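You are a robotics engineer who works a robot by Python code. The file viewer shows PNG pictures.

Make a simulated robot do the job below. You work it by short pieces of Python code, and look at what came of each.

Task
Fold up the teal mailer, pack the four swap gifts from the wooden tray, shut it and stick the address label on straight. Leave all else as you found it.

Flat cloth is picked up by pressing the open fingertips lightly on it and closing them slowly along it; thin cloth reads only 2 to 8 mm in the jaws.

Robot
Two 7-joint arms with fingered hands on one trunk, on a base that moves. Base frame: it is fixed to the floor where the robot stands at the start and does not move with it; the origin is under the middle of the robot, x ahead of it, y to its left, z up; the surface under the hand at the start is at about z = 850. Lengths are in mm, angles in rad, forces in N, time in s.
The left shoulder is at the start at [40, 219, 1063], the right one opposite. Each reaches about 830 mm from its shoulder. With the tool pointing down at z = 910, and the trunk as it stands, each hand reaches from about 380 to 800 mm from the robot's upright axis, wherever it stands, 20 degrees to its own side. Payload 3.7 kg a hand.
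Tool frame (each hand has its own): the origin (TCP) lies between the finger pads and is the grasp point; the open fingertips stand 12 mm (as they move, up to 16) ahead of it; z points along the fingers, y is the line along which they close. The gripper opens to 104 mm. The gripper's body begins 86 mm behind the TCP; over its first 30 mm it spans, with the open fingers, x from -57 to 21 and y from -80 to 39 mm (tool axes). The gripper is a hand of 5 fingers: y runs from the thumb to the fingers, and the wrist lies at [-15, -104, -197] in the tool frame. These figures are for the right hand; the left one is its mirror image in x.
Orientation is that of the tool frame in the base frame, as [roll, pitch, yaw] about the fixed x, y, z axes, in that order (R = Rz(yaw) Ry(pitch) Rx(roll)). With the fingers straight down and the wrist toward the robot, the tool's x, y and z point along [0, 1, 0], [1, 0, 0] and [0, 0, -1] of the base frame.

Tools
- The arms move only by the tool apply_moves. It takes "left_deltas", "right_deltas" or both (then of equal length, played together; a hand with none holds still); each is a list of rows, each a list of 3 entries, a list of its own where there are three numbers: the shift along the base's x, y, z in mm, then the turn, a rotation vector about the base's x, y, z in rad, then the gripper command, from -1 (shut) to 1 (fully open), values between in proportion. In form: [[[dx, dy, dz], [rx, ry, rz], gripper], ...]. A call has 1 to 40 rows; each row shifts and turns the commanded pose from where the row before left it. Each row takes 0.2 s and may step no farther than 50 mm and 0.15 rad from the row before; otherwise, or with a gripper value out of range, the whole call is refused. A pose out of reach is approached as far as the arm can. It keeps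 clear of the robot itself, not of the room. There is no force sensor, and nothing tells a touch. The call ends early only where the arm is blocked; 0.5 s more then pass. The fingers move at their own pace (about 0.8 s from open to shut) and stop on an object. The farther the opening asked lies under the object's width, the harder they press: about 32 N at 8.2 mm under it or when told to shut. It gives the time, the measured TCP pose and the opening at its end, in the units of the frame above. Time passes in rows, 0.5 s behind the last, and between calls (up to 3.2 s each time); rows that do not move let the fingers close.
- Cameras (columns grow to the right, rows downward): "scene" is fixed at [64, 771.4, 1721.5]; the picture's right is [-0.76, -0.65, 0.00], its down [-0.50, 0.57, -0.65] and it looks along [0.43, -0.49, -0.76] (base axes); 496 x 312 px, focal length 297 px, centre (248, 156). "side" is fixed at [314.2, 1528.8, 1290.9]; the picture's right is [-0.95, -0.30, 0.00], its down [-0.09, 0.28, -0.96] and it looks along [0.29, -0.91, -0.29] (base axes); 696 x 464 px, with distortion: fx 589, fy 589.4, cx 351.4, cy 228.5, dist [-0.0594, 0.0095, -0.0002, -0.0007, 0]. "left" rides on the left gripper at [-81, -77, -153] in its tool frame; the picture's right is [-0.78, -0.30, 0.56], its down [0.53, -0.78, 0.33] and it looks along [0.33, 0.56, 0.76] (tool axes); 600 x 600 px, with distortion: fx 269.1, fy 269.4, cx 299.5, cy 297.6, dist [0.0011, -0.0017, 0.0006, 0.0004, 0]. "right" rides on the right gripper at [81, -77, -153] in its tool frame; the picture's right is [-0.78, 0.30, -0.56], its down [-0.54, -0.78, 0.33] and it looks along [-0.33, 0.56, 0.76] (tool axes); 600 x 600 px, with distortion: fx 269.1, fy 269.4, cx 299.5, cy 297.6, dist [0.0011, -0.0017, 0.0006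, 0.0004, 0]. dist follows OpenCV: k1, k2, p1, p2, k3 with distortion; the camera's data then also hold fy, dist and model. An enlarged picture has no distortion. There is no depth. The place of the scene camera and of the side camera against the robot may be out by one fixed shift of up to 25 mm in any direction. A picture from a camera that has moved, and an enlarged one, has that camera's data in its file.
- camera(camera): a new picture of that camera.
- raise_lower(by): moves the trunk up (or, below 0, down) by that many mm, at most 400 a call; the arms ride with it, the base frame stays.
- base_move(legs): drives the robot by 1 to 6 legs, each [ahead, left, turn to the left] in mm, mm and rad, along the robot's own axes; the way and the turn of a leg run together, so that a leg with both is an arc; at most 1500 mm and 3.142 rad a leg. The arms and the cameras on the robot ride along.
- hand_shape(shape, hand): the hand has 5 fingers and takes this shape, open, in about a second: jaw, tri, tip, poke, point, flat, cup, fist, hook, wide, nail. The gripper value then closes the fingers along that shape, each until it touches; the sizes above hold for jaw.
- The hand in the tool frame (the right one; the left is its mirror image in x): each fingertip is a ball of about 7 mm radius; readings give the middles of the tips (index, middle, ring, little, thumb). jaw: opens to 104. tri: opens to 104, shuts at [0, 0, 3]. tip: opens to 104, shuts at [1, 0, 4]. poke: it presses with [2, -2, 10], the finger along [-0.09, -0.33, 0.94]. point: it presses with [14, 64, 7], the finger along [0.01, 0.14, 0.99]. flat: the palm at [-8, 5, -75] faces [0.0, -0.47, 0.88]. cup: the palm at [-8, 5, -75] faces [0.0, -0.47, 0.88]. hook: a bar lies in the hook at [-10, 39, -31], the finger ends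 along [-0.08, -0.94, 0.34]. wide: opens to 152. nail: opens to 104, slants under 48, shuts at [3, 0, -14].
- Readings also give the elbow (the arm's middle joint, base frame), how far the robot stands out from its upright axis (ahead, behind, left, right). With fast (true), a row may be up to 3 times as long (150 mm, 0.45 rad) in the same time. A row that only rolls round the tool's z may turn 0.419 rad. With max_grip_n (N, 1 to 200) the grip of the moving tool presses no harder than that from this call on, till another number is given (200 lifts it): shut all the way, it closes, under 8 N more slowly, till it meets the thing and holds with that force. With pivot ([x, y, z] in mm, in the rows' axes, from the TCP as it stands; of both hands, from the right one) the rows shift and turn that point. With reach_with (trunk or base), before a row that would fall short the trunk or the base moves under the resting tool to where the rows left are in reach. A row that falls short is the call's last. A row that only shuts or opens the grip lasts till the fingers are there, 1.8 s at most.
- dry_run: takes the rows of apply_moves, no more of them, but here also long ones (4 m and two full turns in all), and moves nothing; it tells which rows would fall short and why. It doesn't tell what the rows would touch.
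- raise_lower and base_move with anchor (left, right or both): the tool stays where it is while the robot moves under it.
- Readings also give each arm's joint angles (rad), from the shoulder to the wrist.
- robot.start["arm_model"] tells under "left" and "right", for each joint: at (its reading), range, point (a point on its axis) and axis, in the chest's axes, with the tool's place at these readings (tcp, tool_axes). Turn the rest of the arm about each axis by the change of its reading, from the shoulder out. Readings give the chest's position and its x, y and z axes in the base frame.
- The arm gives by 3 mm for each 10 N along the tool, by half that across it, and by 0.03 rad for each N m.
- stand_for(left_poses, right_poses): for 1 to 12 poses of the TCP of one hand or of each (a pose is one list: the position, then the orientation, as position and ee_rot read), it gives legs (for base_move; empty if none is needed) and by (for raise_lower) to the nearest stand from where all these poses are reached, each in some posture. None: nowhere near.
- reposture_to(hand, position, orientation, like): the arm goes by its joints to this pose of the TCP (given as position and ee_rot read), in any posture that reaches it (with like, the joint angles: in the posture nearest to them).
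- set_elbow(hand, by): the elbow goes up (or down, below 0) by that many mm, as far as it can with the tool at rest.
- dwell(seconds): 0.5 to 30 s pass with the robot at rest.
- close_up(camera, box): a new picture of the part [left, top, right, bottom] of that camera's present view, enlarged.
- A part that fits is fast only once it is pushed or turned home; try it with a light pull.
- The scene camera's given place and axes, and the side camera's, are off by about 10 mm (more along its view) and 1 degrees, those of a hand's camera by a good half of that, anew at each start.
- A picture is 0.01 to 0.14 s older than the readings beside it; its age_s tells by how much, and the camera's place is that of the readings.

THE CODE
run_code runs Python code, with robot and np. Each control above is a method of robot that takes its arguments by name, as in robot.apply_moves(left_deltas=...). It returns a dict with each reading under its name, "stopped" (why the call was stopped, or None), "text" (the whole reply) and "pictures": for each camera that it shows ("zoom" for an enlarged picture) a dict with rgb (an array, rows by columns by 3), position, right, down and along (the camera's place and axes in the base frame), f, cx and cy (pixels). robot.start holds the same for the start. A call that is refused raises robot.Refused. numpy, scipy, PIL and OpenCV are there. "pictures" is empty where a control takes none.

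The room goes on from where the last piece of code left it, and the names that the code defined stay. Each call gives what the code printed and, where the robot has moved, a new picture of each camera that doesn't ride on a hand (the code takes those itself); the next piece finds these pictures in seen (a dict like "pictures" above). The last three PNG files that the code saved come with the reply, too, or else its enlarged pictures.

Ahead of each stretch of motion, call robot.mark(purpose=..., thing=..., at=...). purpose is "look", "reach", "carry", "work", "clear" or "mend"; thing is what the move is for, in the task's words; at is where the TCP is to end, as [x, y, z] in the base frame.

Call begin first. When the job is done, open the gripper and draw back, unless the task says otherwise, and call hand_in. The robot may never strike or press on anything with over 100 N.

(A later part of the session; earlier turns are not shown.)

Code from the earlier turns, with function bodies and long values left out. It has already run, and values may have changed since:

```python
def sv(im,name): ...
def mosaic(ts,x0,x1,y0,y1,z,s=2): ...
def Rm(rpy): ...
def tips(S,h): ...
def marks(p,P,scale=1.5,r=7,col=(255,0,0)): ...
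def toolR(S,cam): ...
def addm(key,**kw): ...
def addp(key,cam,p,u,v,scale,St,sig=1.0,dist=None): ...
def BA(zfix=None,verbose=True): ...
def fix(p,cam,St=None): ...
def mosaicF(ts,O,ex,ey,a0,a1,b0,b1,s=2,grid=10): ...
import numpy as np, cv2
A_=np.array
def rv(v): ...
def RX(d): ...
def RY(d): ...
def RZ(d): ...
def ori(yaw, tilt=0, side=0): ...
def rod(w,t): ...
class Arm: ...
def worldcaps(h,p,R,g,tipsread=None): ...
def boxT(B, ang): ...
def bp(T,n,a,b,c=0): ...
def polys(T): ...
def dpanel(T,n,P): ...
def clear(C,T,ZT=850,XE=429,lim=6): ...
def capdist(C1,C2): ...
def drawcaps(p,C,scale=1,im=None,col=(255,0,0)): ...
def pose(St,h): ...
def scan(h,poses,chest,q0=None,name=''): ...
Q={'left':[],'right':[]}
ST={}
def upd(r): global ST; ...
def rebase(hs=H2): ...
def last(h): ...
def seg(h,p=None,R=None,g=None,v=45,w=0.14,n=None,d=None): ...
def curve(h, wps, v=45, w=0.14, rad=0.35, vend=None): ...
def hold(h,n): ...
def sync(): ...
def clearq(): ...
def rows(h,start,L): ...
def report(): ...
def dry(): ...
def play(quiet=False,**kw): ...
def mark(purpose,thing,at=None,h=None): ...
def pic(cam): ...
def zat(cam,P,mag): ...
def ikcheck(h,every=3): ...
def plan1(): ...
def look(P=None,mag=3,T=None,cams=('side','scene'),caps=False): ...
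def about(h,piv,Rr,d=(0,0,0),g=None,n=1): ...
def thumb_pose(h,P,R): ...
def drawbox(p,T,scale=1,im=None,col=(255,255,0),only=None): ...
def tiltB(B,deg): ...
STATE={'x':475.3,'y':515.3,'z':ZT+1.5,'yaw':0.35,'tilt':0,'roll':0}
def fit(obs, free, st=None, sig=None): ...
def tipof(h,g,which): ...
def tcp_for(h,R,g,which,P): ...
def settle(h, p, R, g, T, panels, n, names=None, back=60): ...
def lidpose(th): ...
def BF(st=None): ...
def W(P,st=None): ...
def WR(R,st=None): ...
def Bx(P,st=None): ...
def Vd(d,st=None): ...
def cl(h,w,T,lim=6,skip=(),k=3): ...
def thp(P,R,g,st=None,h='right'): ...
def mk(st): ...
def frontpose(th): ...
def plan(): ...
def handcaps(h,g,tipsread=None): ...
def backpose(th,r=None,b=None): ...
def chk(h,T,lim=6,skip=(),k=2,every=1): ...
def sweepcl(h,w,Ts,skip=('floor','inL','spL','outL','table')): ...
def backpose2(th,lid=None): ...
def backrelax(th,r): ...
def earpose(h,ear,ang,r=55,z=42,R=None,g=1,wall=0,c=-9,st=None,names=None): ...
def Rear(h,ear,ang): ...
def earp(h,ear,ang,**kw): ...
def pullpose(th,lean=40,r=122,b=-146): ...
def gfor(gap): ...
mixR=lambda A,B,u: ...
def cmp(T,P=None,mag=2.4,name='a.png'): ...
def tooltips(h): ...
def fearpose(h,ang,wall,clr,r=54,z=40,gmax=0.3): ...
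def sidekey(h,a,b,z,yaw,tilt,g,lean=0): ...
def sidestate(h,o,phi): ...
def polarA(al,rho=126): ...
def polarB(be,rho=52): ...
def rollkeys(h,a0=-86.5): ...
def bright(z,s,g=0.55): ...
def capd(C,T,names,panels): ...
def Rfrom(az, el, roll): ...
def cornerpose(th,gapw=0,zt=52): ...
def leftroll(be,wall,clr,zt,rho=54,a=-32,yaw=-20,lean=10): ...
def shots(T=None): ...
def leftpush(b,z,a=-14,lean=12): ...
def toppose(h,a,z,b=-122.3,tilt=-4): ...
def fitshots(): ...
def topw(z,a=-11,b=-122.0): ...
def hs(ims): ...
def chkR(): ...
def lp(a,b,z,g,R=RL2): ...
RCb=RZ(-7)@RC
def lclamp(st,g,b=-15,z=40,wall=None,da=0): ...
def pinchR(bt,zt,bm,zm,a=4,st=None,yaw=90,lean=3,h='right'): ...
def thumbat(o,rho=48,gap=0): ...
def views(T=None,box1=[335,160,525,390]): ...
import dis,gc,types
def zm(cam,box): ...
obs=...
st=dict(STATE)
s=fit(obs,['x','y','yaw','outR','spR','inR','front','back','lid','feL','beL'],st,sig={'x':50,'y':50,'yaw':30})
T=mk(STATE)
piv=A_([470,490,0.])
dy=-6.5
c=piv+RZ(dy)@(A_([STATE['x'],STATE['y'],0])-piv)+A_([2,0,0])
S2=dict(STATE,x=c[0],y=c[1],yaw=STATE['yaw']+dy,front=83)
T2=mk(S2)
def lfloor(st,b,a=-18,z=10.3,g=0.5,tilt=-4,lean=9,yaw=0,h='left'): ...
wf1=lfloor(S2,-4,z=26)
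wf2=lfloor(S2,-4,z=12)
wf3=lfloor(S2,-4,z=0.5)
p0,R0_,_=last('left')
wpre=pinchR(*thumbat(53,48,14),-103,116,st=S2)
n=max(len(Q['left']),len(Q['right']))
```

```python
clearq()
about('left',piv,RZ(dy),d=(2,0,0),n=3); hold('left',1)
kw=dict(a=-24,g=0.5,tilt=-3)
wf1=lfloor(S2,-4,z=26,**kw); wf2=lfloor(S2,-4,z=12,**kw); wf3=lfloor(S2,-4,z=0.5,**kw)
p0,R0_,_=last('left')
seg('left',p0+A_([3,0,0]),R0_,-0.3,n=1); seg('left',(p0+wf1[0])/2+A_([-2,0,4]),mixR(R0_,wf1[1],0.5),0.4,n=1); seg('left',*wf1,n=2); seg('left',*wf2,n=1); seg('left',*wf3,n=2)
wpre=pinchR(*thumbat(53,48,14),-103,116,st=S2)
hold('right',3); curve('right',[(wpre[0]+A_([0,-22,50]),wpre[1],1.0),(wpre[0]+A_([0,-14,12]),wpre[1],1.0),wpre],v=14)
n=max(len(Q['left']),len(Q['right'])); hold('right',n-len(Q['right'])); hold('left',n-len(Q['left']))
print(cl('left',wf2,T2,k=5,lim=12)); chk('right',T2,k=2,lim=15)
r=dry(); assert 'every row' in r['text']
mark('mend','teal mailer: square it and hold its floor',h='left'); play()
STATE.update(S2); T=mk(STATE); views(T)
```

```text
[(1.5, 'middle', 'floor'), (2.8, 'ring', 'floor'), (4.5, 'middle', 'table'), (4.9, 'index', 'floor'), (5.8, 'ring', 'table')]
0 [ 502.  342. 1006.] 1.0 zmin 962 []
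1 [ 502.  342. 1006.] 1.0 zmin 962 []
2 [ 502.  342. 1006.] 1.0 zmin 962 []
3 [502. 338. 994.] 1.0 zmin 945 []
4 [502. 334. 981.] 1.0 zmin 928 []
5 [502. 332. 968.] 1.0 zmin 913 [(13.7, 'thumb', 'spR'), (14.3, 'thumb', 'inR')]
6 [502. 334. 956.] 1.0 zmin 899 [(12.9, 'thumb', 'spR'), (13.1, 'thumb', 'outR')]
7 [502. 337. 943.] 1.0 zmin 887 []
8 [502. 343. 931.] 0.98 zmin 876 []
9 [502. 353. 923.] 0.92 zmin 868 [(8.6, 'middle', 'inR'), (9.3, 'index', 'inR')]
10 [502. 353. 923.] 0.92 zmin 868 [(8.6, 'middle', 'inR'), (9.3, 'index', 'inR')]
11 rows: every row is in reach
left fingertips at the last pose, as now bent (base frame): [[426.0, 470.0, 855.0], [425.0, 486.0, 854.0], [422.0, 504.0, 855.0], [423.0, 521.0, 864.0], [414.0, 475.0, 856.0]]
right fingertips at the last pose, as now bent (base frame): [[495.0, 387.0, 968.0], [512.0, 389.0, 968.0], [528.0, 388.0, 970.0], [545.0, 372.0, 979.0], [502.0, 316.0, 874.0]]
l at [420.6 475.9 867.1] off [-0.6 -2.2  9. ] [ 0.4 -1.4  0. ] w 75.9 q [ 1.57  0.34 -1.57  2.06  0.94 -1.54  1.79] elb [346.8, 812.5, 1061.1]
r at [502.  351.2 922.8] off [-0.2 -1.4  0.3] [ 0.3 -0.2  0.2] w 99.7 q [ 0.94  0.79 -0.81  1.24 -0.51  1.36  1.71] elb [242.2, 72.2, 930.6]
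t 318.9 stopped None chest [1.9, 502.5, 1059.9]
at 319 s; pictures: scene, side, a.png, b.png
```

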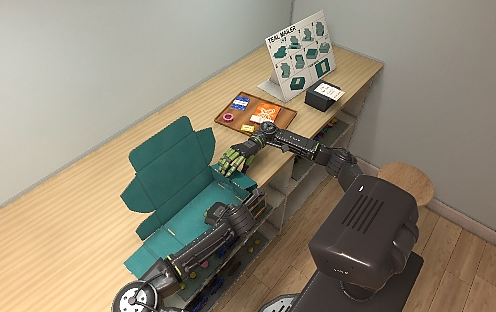

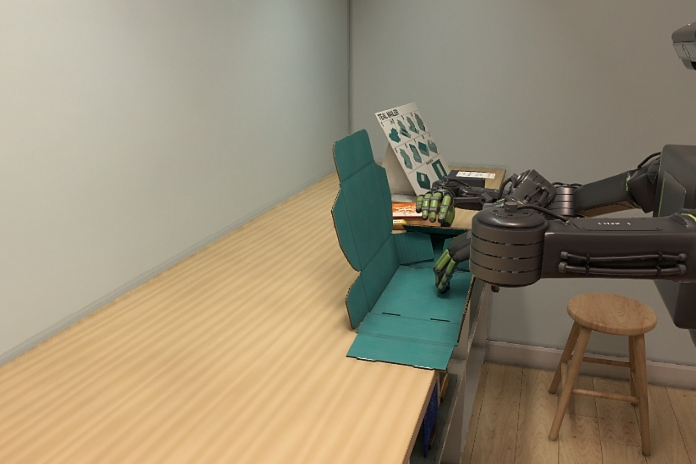

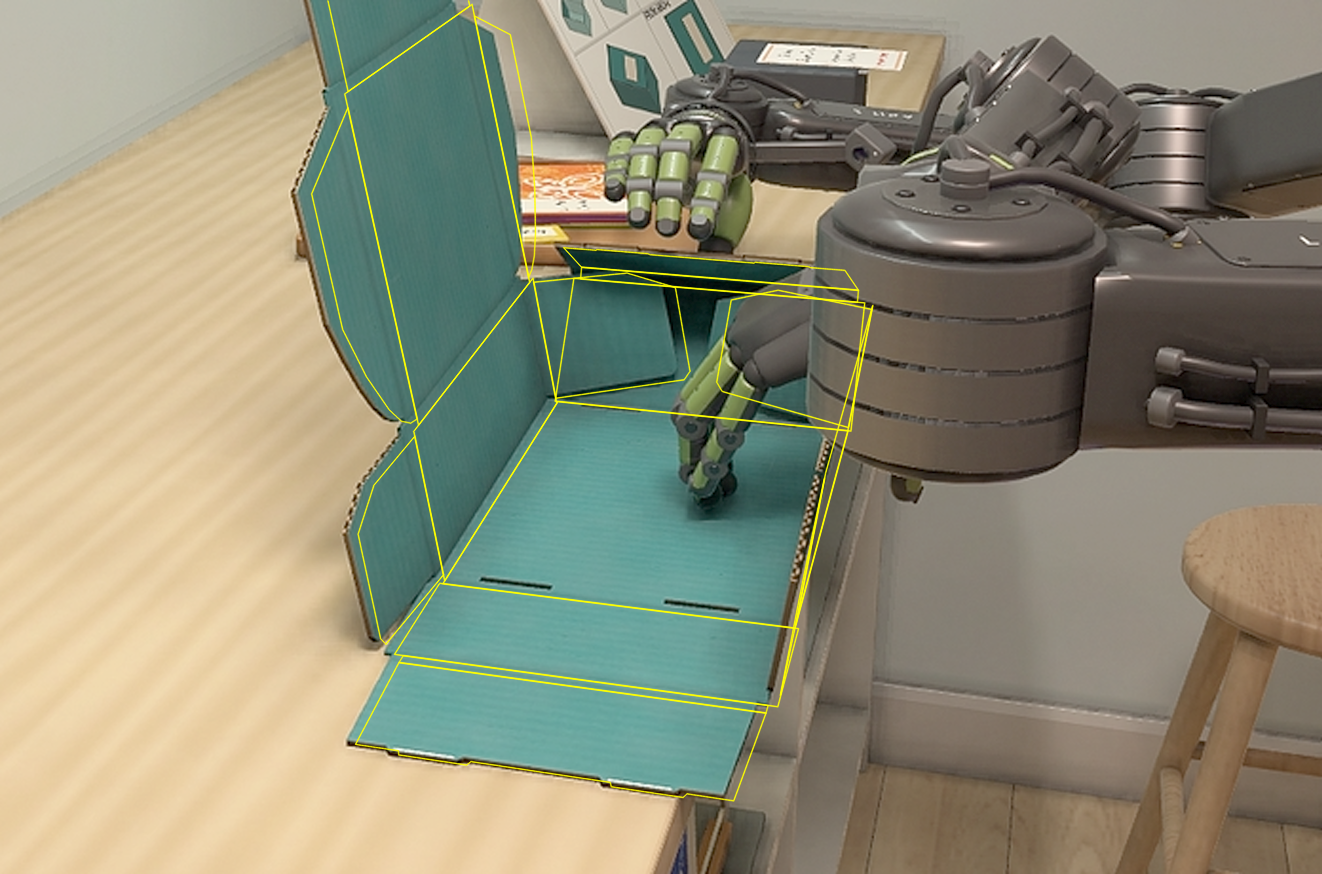

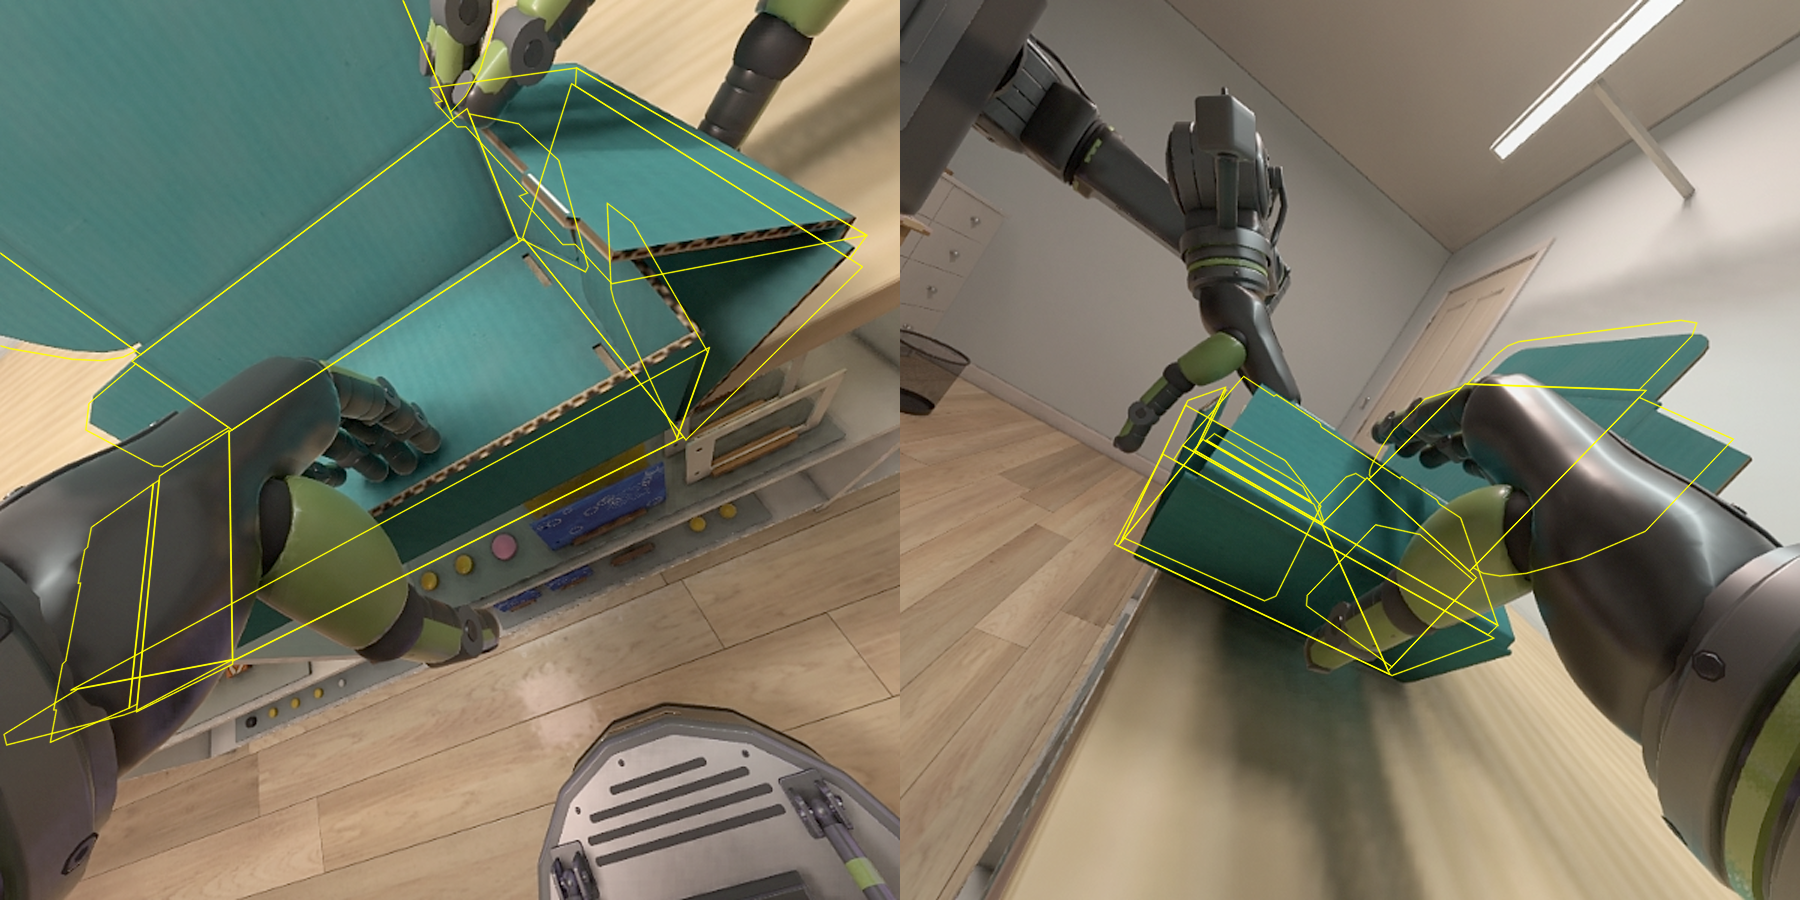

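```python
obs=[('z1',347,741,'inL',76,280.6),('z1',725,791,'inL',-76,280.6),('z1',481,579,'floor',60,119.2),('z1',551,587,'floor',26.5,119.2),('z1',665,602,'floor',-26.5,119.2),('z1',739,610,'floor',-60,119.2),
 ('l',692,414,'outR',-83,-125.7,-1.5),('l',855,247,'outR',-83,-200.8,-1.5),('l',854,218,'spR',-79,-207.6,-1.5),('l',611,252,'inR',-76,-280.6,-1.5),('l',696,337,'front',-156.4,-122.6,0),('l',526,255,'floor',60,-119.2),('l',547,281,'floor',26.5,-119.2),('l',596,346,'floor',-26.5,-119.2),
 ('r',1134-900,558,'outR',-83,-125.7,-1.5),('r',1407-900,682,'outR',83,-125.7,-1.5),('r',1511-900,652,'outR',83,-200.8,-1.5),('r',1252-900,383,'inR',-76,-280.6,-1.5),('z1',771,688,'feL',-89,200,0),('z1',795,580,'feL',-138.5,200,0),('z1',372,641,'beL',89,200,0),('z1',346,535,'beL',138.5,200,0),('z1',402,425,'back',156.4,122.6,0),('z1',329,92,'lid',315.4,114.5,0),('z1',675,377,'beR',89,-200,0),('z1',661,284,'beR',138.5,-200,0)]
s=fit(obs,['x','y','yaw','outR','spR','inR','front','back','lid','feL','beL','beR'],STATE,sig={'x':50,'y':50,'yaw':30})
STATE.update(s); T=mk(STATE)
print(Bx(tips(ST,'left')).round(1)); print(Bx(tips(ST,'right')).round(1))
for n,a,b in [('outR',0,-200.8),('spR',0,-207.6),('inR',0,-280.6)]: print(n,Bx(bp(T,n,a,b)).round(1))
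```

```text
{'x': 497.0, 'y': 491.8, 'yaw': 1.2, 'outR': 51.3, 'spR': 26.3, 'inR': 77.0, 'front': 81.1, 'back': 78.0, 'lid': -1.2, 'feL': -0.8, 'beL': -5.3, 'beR': 86.7} res [0.9 0.7 0.5 0.3 0.8 0.6 5.  0.6 1.1 0.8 2.4 2.  1.5 1.4 3.1 3.  1.8 2.2 0.9 0.3 1.9 1.3 2.1 0.7 2.8 2.4]
[[ -31.2  -21.8   12.9]
 [ -33.6   -4.4   12.2]
 [ -29.3   11.2   12.3]
 [ -28.6   29.8   23.5]
 [-123.4  -14.1   16.6]]
[[  -2.9 -105.3  115.3]
 [  13.2 -103.3  117.3]
 [  29.4 -105.3  119.1]
 [  45.9 -120.2  127.7]
 [   1.9 -173.1   26.3]]
outR [   0.  -172.6   60.1]
spR [  -0.  -174.1   66.8]
inR [  -0.  -108.1   98. ]
at 319 s; pictures: none, as the robot has not moved
```

```python
clearq()
OFF2=A_([0,1.5,-0.3])
keys=[(51,48,4,-97,113,26,77,6),(56,48,0,-93,111,26,77,8),(66,49,0,-88,108,26,77,8),(78,50,0,-83,101,26,77,8),(87,51,0,-78,91,26,77,8),(89,52,0,-75,79,26,80,8),(89,52,0,-75.5,70,28,86,8),(89,52,0,-77,62,30,92,8)]
for o,rho,gap,bm_,zm_,sp,inn,a_ in keys:
    w=pinchR(*thumbat(o,rho,gap),bm_,zm_,a=a_); T_=mk(dict(STATE,outR=o,spR=sp,inR=inn,beR=90,feR=90))
    seg('right',w[0]+OFF2,w[1],w[2],v=14,w=0.13)
    print(o,round(w[2],2),cl('right',w,T_,k=5,lim=12))
hold('right',1); print(len(Q['right']))
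r=dry(); assert 'every row' in r['text']
mark('work','right side wall: raise it and fold the inner wall in',h='right'); play(max_grip_n=8)
STATE.update(outR=89,spR=30,inR=92,beR=90,feR=90); T=mk(STATE); views(T,[370,190,500,320])
```

```text
51 0.79 [(3.8, 'thumb', 'outR'), (7.2, 'thumbD', 'outR'), (7.6, 'thumbD', 'spR'), (9.0, 'middle', 'inR'), (9.1, 'ring', 'inR')]
56 0.65 [(-0.2, 'thumb', 'outR'), (6.0, 'middle', 'inR'), (6.7, 'thumbD', 'outR'), (7.5, 'ring', 'inR'), (7.7, 'thumbD', 'spR')]
66 0.51 [(-0.2, 'thumb', 'outR'), (8.5, 'middle', 'inR'), (9.9, 'index', 'inR'), (10.9, 'thumbD', 'outR'), (11.7, 'ring', 'inR')]
78 0.28 [(-0.2, 'thumb', 'outR'), (11.4, 'middle', 'inR')]
87 0.08 [(-0.2, 'thumb', 'outR'), (5.6, 'thumb', 'beR'), (7.6, 'middle', 'inR'), (8.6, 'index', 'inR'), (10.5, 'ring', 'inR')]
89 -0.02 [(-0.2, 'thumb', 'outR'), (0.1, 'middle', 'inR'), (1.2, 'index', 'inR'), (3.1, 'ring', 'inR'), (3.8, 'thumb', 'beR')]
89 -0.08 [(-1.7, 'middle', 'inR'), (-0.7, 'index', 'inR'), (-0.2, 'thumb', 'outR'), (1.3, 'ring', 'inR'), (3.8, 'thumb', 'beR')]
89 -0.15 [(-2.5, 'middle', 'inR'), (-1.6, 'index', 'inR'), (-0.2, 'thumb', 'outR'), (0.5, 'ring', 'inR'), (3.8, 'thumb', 'beR')]
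10
10 rows: every row is in reach
right fingertips at the last pose, as now bent (base frame): [[507.0, 440.0, 917.0], [523.0, 442.0, 917.0], [539.0, 443.0, 920.0], [556.0, 438.0, 936.0], [514.0, 329.0, 898.0]]
l at [422.3 476.6 867. ] off [ 1.1 -1.5  8.9] [ 0.1 -1.8 -0.2] w 78.3 q [ 1.57  0.34 -1.57  2.07  0.94 -1.54  1.78] elb [346.8, 812.5, 1061.1]
r at [513.6 385.7 913.3] off [ 0.2 -1.3  2.9] [0.3 0.  0.4] w 75.7 q [ 1.39  0.7  -1.18  1.36 -1.06  1.36  2.19] elb [297.8, 100.2, 1023.9]
t 321.5 stopped None chest [2.0, 503.2, 1062.0]
at 322 s; pictures: scene, side, a.png, b.png
```

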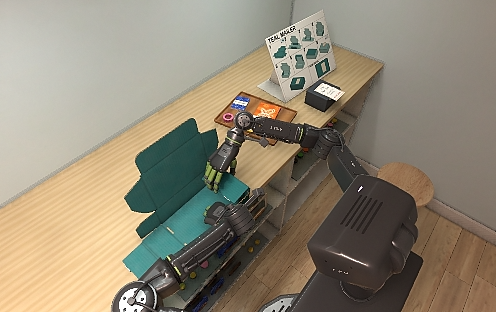

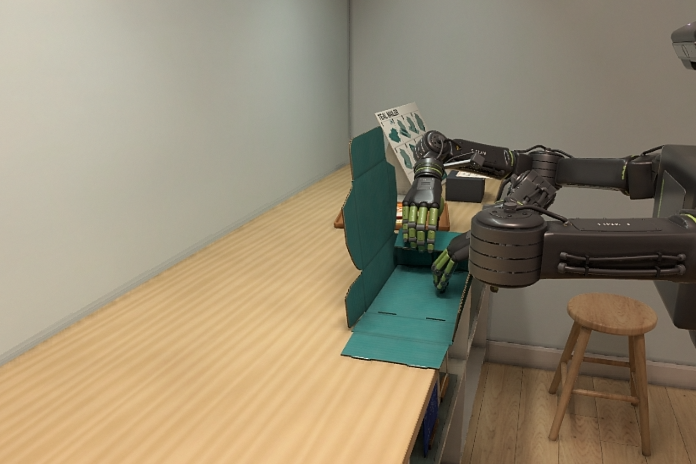

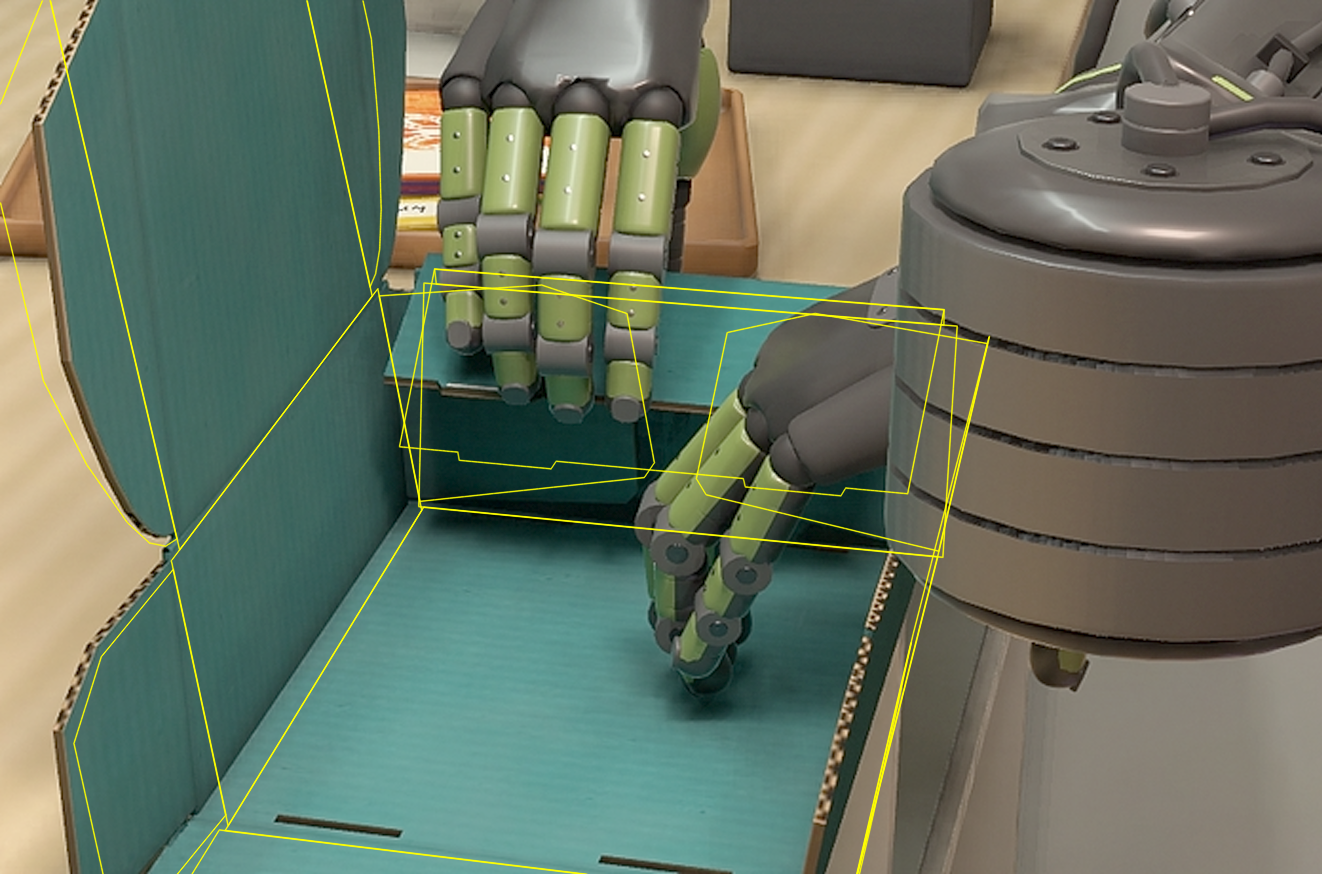

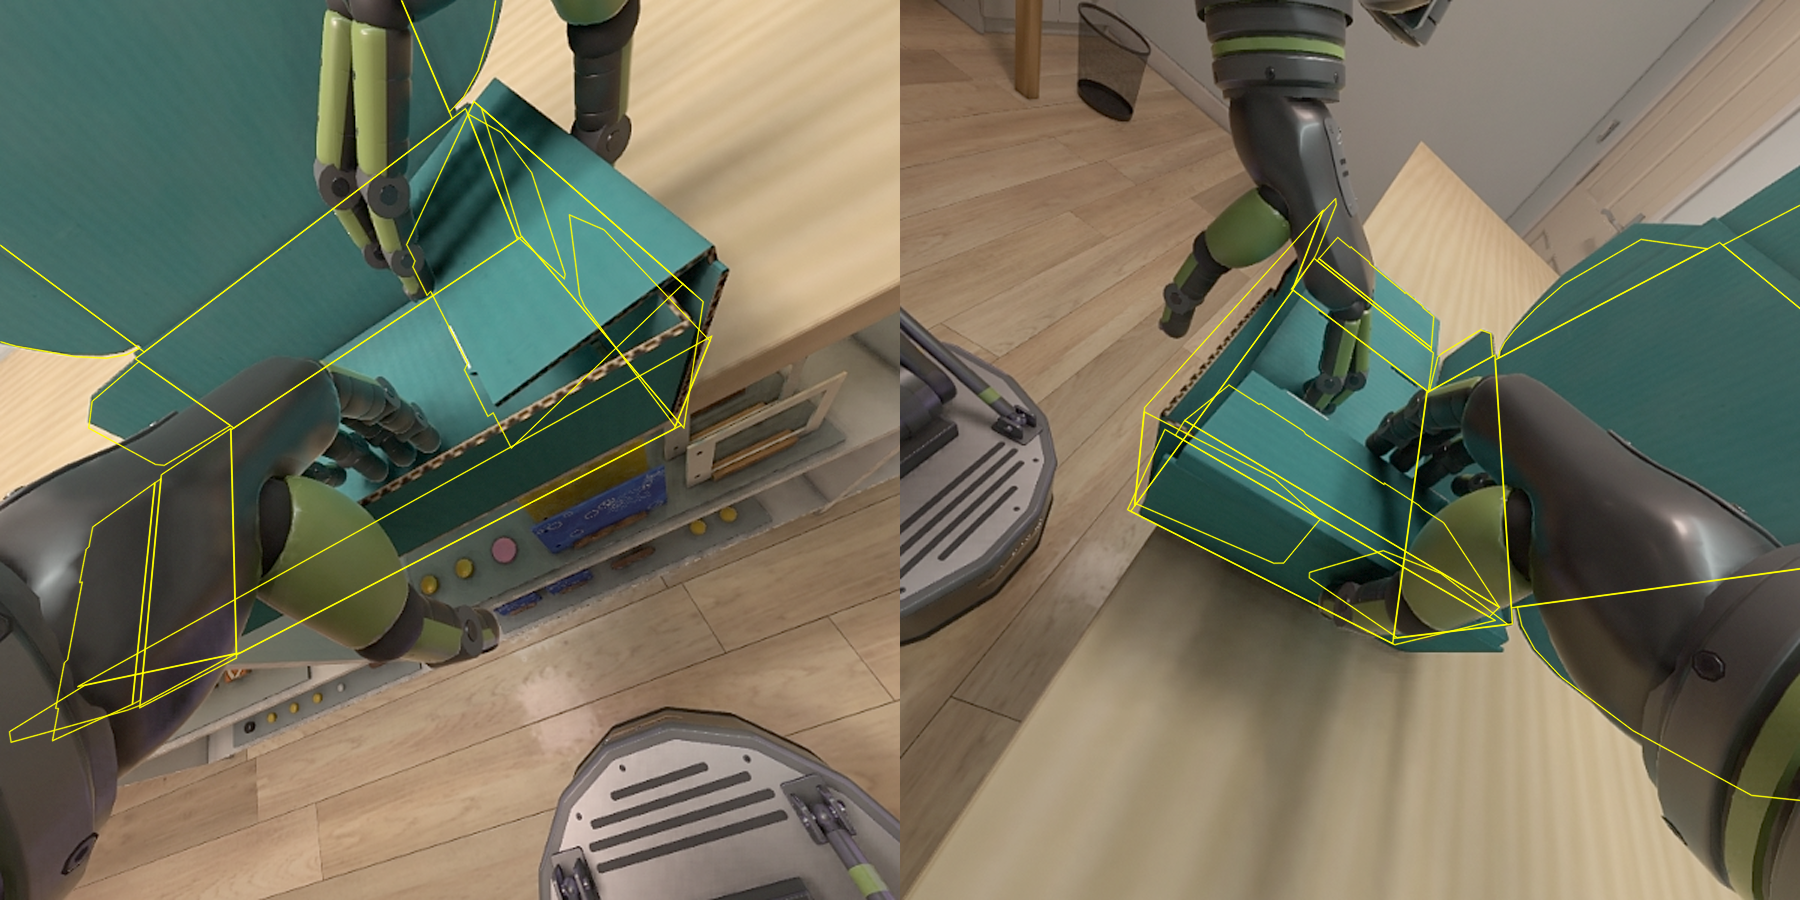

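```python
obs=[('z1',276,819,'floor',60,119.2),('z1',401,833,'floor',26.5,119.2),('z1',601,860,'floor',-26.5,119.2),('z1',408,503,'floor',80,-124),
 ('l',683,408,'outR',-83,-125.7,-1.5),('l',729,270,'outR',-83,-200.8,-1.5),('l',715,246,'spR',-79,-207.6,-1.5),('l',497,405,'inR',-76,-280.6,-1.5),('l',495,79,'spR',79,-207.6,-1.5),('l',692,326,'front',-156.4,-122.6,0),('l',458,106,'back',156.4,-122.6,0),
 ('r',1141-900,518,'outR',-83,-125.7,-1.5),('r',1405-900,651,'outR',83,-125.7,-1.5),('r',1505-900,651,'outR',83,-200.8,-1.5),('r',1247-900,372,'inR',-76,-280.6,-1.5),('r',1162-900,416,'front',-156.4,-122.6,0),('r',1163-900,457,'outR',-83,-200.8,-1.5),
 ('z1',386,377,'inR',76,-280.6,-1.5),('z1',428,254,'inR',79,-207.6,-1.5),('z1',818,822,'feL',-138.5,200,0),('z1',60,732,'beL',138.5,200,0),('z1',168,548,'back',156.4,122.6,0),('z1',385,287,'back',156.4,-122.6,0)]
s=fit(obs,['x','y','yaw','outR','spR','inR','front','back'],STATE,sig={'x':50,'y':50,'yaw':30})
STATE.update(s); T=mk(STATE)
print(Bx(tips(ST,'left')).round(1)); print(Bx(tips(ST,'right')).round(1)); print(tooltips('right'))
for n,a,b in [('outR',0,-200.8),('spR',0,-207.6),('inR',0,-280.6),('feR',-151,-175),('beR',151,-175)]: print(n,Bx(bp(T,n,a,b)).round(1))
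zl=zm('left',[400,140,500,240]); zr=zm('right',[140,230,250,340])
sv(hs([drawbox(zl,T,1.4,bright(zl,1.4,0.6)),drawbox(zr,T,1.4,bright(zr,1.4,0.6))]),'a.png')
```

```text
{'x': 504.4, 'y': 492.0, 'yaw': 0.5, 'outR': 81.6, 'spR': 12.5, 'inR': 102.0, 'front': 81.5, 'back': 84.1} res [0.4 0.5 0.3 0.5 4.6 1.  0.6 0.4 0.9 1.  4.7 1.6 2.4 1.  2.  0.6 0.8 1.4 1.4 1.5 0.3 1.6 1. ]
[[ -36.6  -21.9   13.2]
 [ -34.4   -5.3   11.1]
 [ -34.9   11.2   12.4]
 [ -34.5   29.9   23.6]
 [-128.8  -14.8   16.2]]
[[   1.3  -61.    68.4]
 [  17.7  -59.5   68.1]
 [  35.1  -61.4   70.4]
 [  51.3  -65.3   82.7]
 [   8.7 -143.4   53.1]]
[[6.0, 46.0, 4.0], [-11.0, 47.0, 4.0], [-28.0, 45.0, 0.0], [-43.0, 43.0, -13.0], [-0.0, -38.0, 4.0]]
outR [   0.  -136.7   75.8]
spR [  -0.  -136.2   82.6]
inR [ -0.  -66.1  62.3]
feR [ -39.8 -122.6   78.1]
beR [  36.4 -122.6   76.1]
at 322 s; pictures: a.png
```

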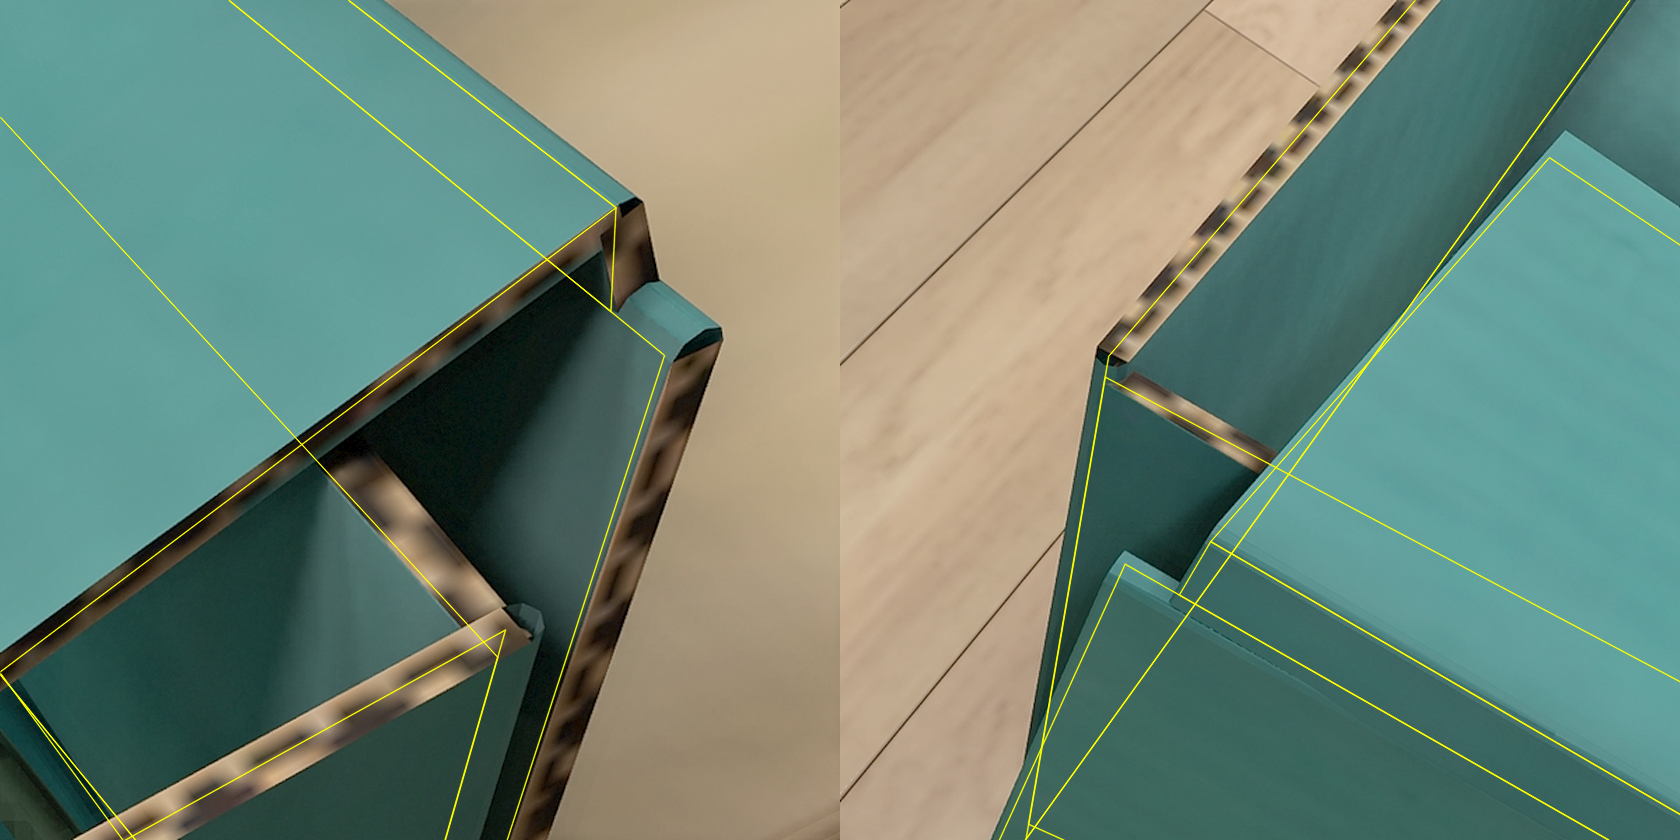

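```python
clearq()
keys=[(81,52,0,-63,84,8),(83,52,0,-70,92,8),(88,52,0,-75,90,8),(89,52,0,-75.5,78,8),(89,52,0,-76.5,69,8),(89,52,0,-78,62,8)]
for o,rho,gap,bm_,zm_,a_ in keys:
    w=pinchR(*thumbat(o,rho,gap),bm_,zm_,a=a_-2)
    seg('right',w[0]+OFF2,w[1],w[2],v=14,w=0.13); print(round(w[2],2),end=' ')
hold('right',1); print(len(Q['right']))
r=dry(); assert 'every row' in r['text']
mark('work','right side wall: raise it and fold the inner wall in',h='right'); play(max_grip_n=16)
STATE.update(outR=89,spR=25,inR=97,beR=90,feR=90,back=82); T=mk(STATE); views(T,[370,190,500,320])
print(Bx(tips(ST,'right')).round(1))
```

```text
0.38 0.29 0.1 -0.03 -0.11 -0.16 9
9 rows: every row is in reach
right fingertips at the last pose, as now bent (base frame): [[510.0, 431.0, 915.0], [527.0, 431.0, 915.0], [544.0, 428.0, 918.0], [560.0, 425.0, 928.0], [517.0, 348.0, 900.0]]
l at [423.8 474.9 866.8] off [ 2.6 -3.2  8.7] [ 0.2 -1.8 -0.1] w 77.4 q [ 1.57  0.34 -1.57  2.06  0.94 -1.54  1.78] elb [346.8, 812.5, 1061.1]
r at [518.7 383.9 911. ] off [ 1.2 -2.7  0.6] [0.1 0.2 0.1] w 42.5 q [ 1.39  0.7  -1.18  1.34 -1.06  1.35  2.19] elb [297.1, 98.1, 1024.7]
t 323.9 stopped None chest [1.4, 503.0, 1061.2]
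[[   7.3  -79.    62.6]
 [  23.7  -77.1   62.2]
 [  40.2  -80.7   64.3]
 [  56.9  -80.2   77. ]
 [  11.9 -132.5   53.4]]
at 324 s; pictures: scene, side, a.png, b.png
```

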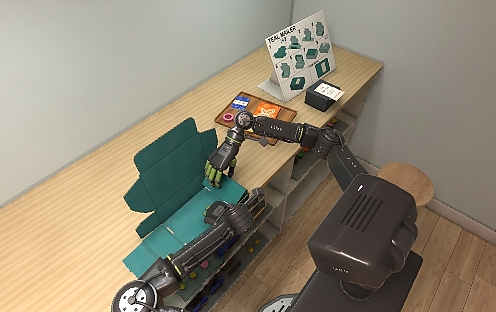

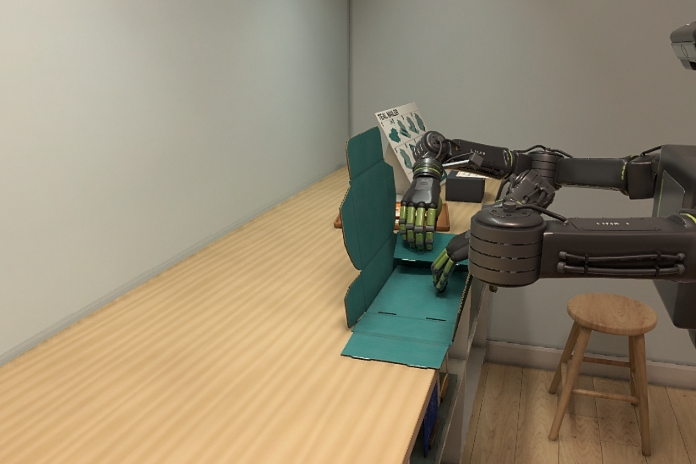

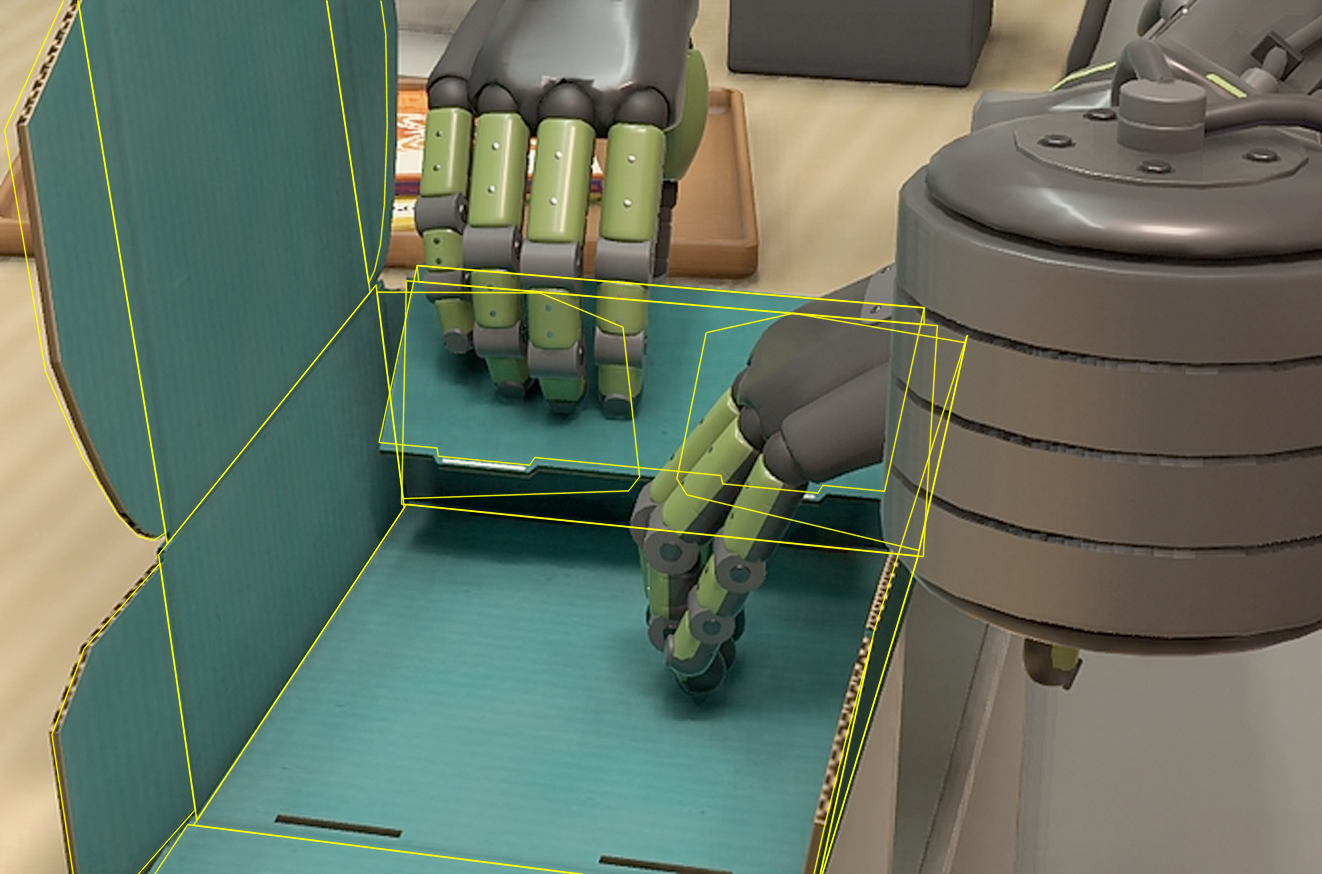

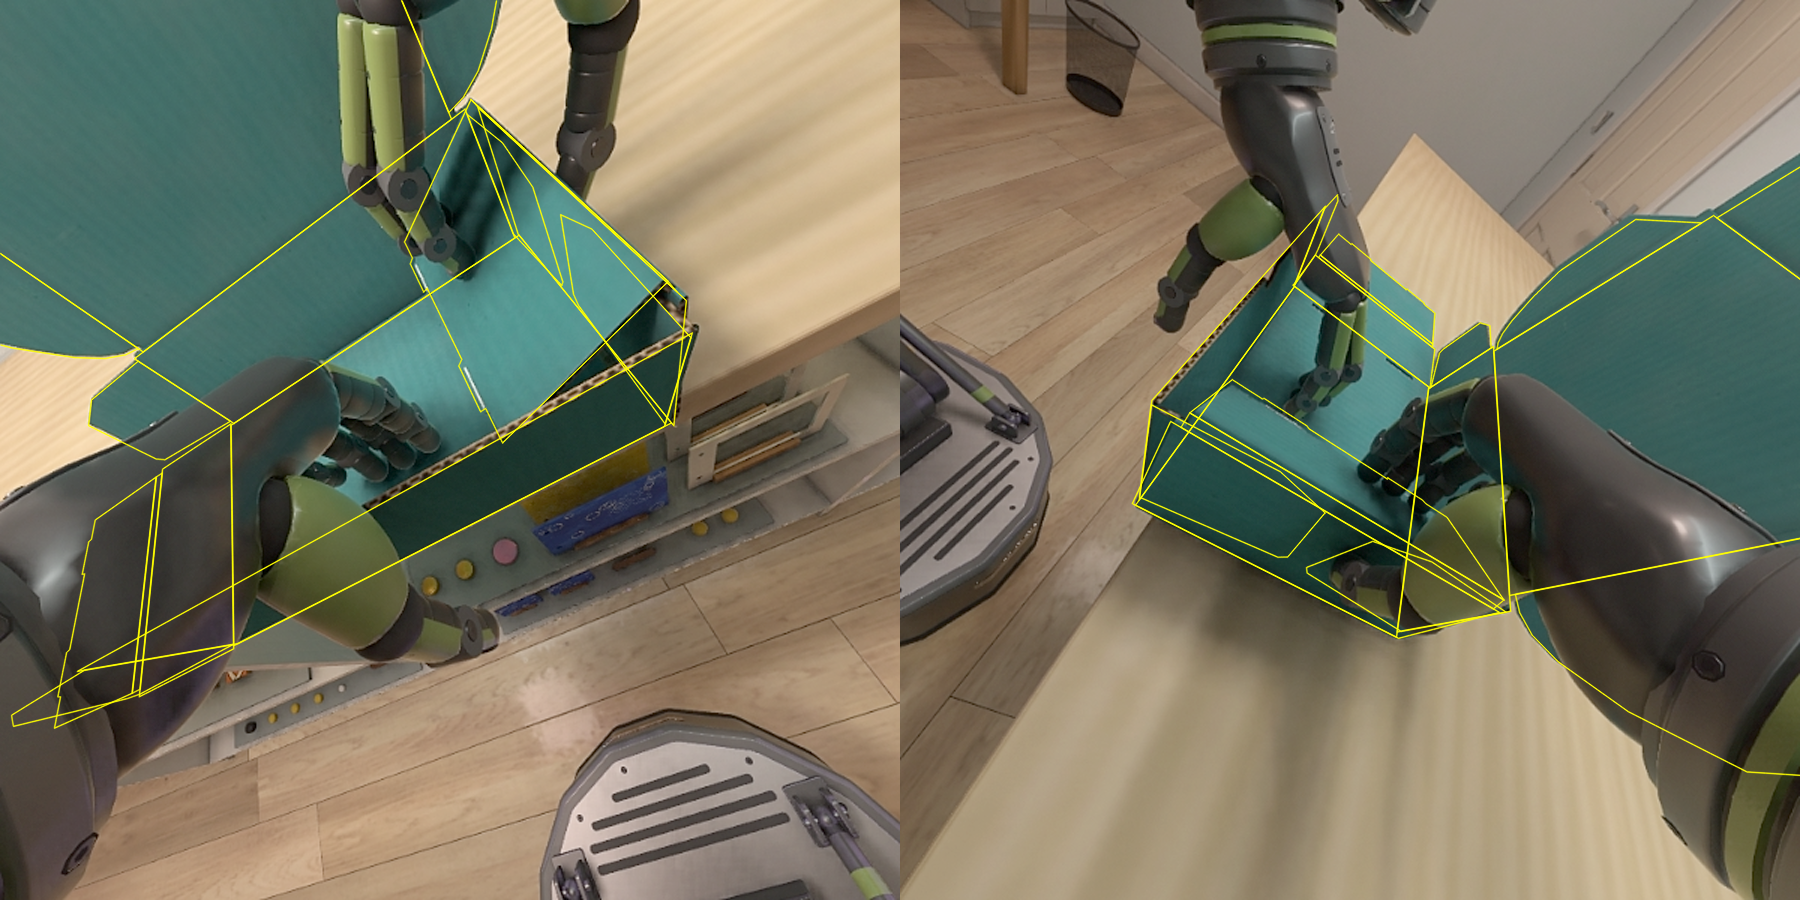

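```python
STATE.update(outR=90,spR=30,inR=93); T=mk(STATE)
def lroll(b,z,wall,clr,a=-22,tilt=0,yaw=-10,lean=10,st=None):
    st=STATE if st is None else st
    Tw=mk(dict(st,front=wall)); R=WR(ori(yaw,tilt,-lean),st)
    for g in np.arange(0.9,-1,-0.01):
        p=tcp_for('left',R,g,'index',W([a,b,z],st))
        if capd(worldcaps('left',p,R,g),Tw,('thumb','thumbD','thumbB'),['front'])<clr: break
    return p,R,float(g)
CRn=worldcaps('right',*last('right'))
for b,z,wall,clr,tilt,ph in [(-77.5,62.5,81.5,7,8,123),(-77.5,62.5,88.5,0,8,123),(-81,53,88.5,0,6,135),(-89.5,43,88.5,0,4,150),(-99,35,88.5,0,3,163),(-106,27,88.5,0,3,173),(-110.5,18,88.5,2,2,180),(-110.5,13.5,86,4,1,180)]:
    w=lroll(b,z,wall,clr,tilt=tilt); sp=np.interp(ph,[123,170,180],[30,47,60]); T_=mk(dict(STATE,front=wall,spR=sp,inR=ph-sp))
    print(b,z,round(w[2],2),'thumb',Bx(w[0]+w[1]@tipof('left',w[2],'thumb')).round(0),cl('left',w,T_,k=6,lim=9),capdist(worldcaps('left',*w),CRn))
RC=WR(RCb)
for th in (82,89):
    p,R,g,Tp=cornerpose(th); C=worldcaps('right',p,R,g)
    print(th,p.round(0),{n:Bx(a).round(0).tolist() for n,a,b,r in C if n in('index','middle','ring','little','thumb','wrist','cam')},cl('right',(p,R,g),Tp,k=8,lim=10),'zmin',round(min(min(a[2],b[2])-r for n,a,b,r in C)))
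clearq(); seg('right',*cornerpose(89)[:3],v=45,w=0.14); print(len(Q['right']),dry()['text'][:200]); clearq()
```

```text
-77.5 62.5 0.38 thumb [-105.  -57.   50.] [(-1.4, 'index', 'inR'), (4.5, 'middle', 'inR'), (7.0, 'thumb', 'front')] (np.float64(11.1), 'middleD', 'indexD')
-77.5 62.5 0.11 thumb [-91. -59.  52.] [(-1.4, 'index', 'inR'), (-0.4, 'thumb', 'front'), (4.6, 'middle', 'inR'), (8.3, 'thumbD', 'front')] (np.float64(9.8), 'middleD', 'indexD')
-81 53 0.1 thumb [-91. -63.  45.] [(-0.8, 'index', 'inR'), (-0.4, 'thumb', 'front'), (7.7, 'thumbD', 'front'), (8.3, 'middle', 'inR')] (np.float64(8.2), 'middleD', 'indexD')
-89.5 43 0.1 thumb [-91. -71.  38.] [(-0.8, 'index', 'inR'), (-0.0, 'thumb', 'front'), (7.1, 'thumbD', 'front'), (8.5, 'indexD', 'inR')] (np.float64(3.0), 'middleP', 'indexD')
-99 35 0.09 thumb [-91. -81.  31.] [(-1.6, 'index', 'inR'), (-0.3, 'thumb', 'front'), (4.3, 'indexD', 'inR'), (6.1, 'thumbD', 'front')] (np.float64(0.0), 'middleP', 'indexD')
-106 27 0.09 thumb [-91. -88.  23.] [(-1.3, 'index', 'inR'), (-0.1, 'thumb', 'front'), (1.8, 'indexD', 'inR'), (3.8, 'thumbB', 'front'), (6.0, 'thumbD', 'front'), (7.6, 'index', 'feR')] (np.float64(1.8), 'middleP', 'index')
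-110.5 18 0.21 thumb [-97. -91.  15.] [(0.3, 'index', 'inR'), (1.4, 'indexD', 'inR'), (1.9, 'thumbB', 'front'), (3.1, 'index', 'feR'), (4.0, 'middle', 'floor'), (4.1, 'indexD', 'feR')] (np.float64(3.0), 'ringP', 'index')
-110.5 13.5 0.45 thumb [-109.  -89.   12.] [(-0.7, 'middle', 'floor'), (0.3, 'index', 'inR'), (0.4, 'ring', 'floor'), (1.6, 'indexD', 'inR'), (2.3, 'middle', 'table'), (3.0, 'index', 'floor')] (np.float64(6.6), 'ringP', 'index')
82 [562. 375. 910.] {'index': [110.0, -94.0, 73.0], 'middle': [113.0, -98.0, 56.0], 'ring': [119.0, -107.0, 42.0], 'little': [125.0, -129.0, 35.0], 'thumb': [1.0, -135.0, 52.0], 'wrist': [13.0, -332.0, 103.0], 'cam': [-1.0, -267.0, 188.0]} [(-0.0, 'indexP', 'flR'), (0.0, 'thumb', 'outR'), (3.2, 'indexD', 'flR'), (6.1, 'indexD', 'lid'), (6.8, 'thumb', 'beR'), (7.5, 'indexD', 'back'), (7.8, 'index', 'lid'), (7.9, 'thumb', 'feR')] zmin 877
89 [550. 375. 910.] {'index': [98.0, -94.0, 73.0], 'middle': [101.0, -98.0, 56.0], 'ring': [107.0, -106.0, 42.0], 'little': [113.0, -129.0, 35.0], 'thumb': [-11.0, -135.0, 52.0], 'wrist': [2.0, -332.0, 103.0], 'cam': [-13.0, -267.0, 188.0]} [(-0.1, 'thumb', 'outR'), (-0.0, 'indexP', 'flR'), (2.0, 'indexD', 'flR'), (3.0, 'thumb', 'feR'), (4.1, 'indexD', 'lid'), (4.6, 'indexD', 'back'), (5.5, 'index', 'lid'), (5.7, 'index', 'back')] zmin 877
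11 rows: every row is in reach
right fingertips at the last pose, as now bent (base frame): [[572.0, 387.0, 917.0], [578.0, 383.0, 902.0], [580.0, 374.0, 888.0], [589.0, 359.0, 878.0], [527.0, 369.0, 906.0]]
11 every row is in reach
right fingertips at the last pose, as now bent (base frame): [[572.0, 387.0, 917.0], [578.0, 383.0, 902.0], [580.0, 374.0, 888.0], [589.0, 359.0, 878.0], [527.0, 369.0, 906.0]]
at 324 s; pictures: scene, side
```

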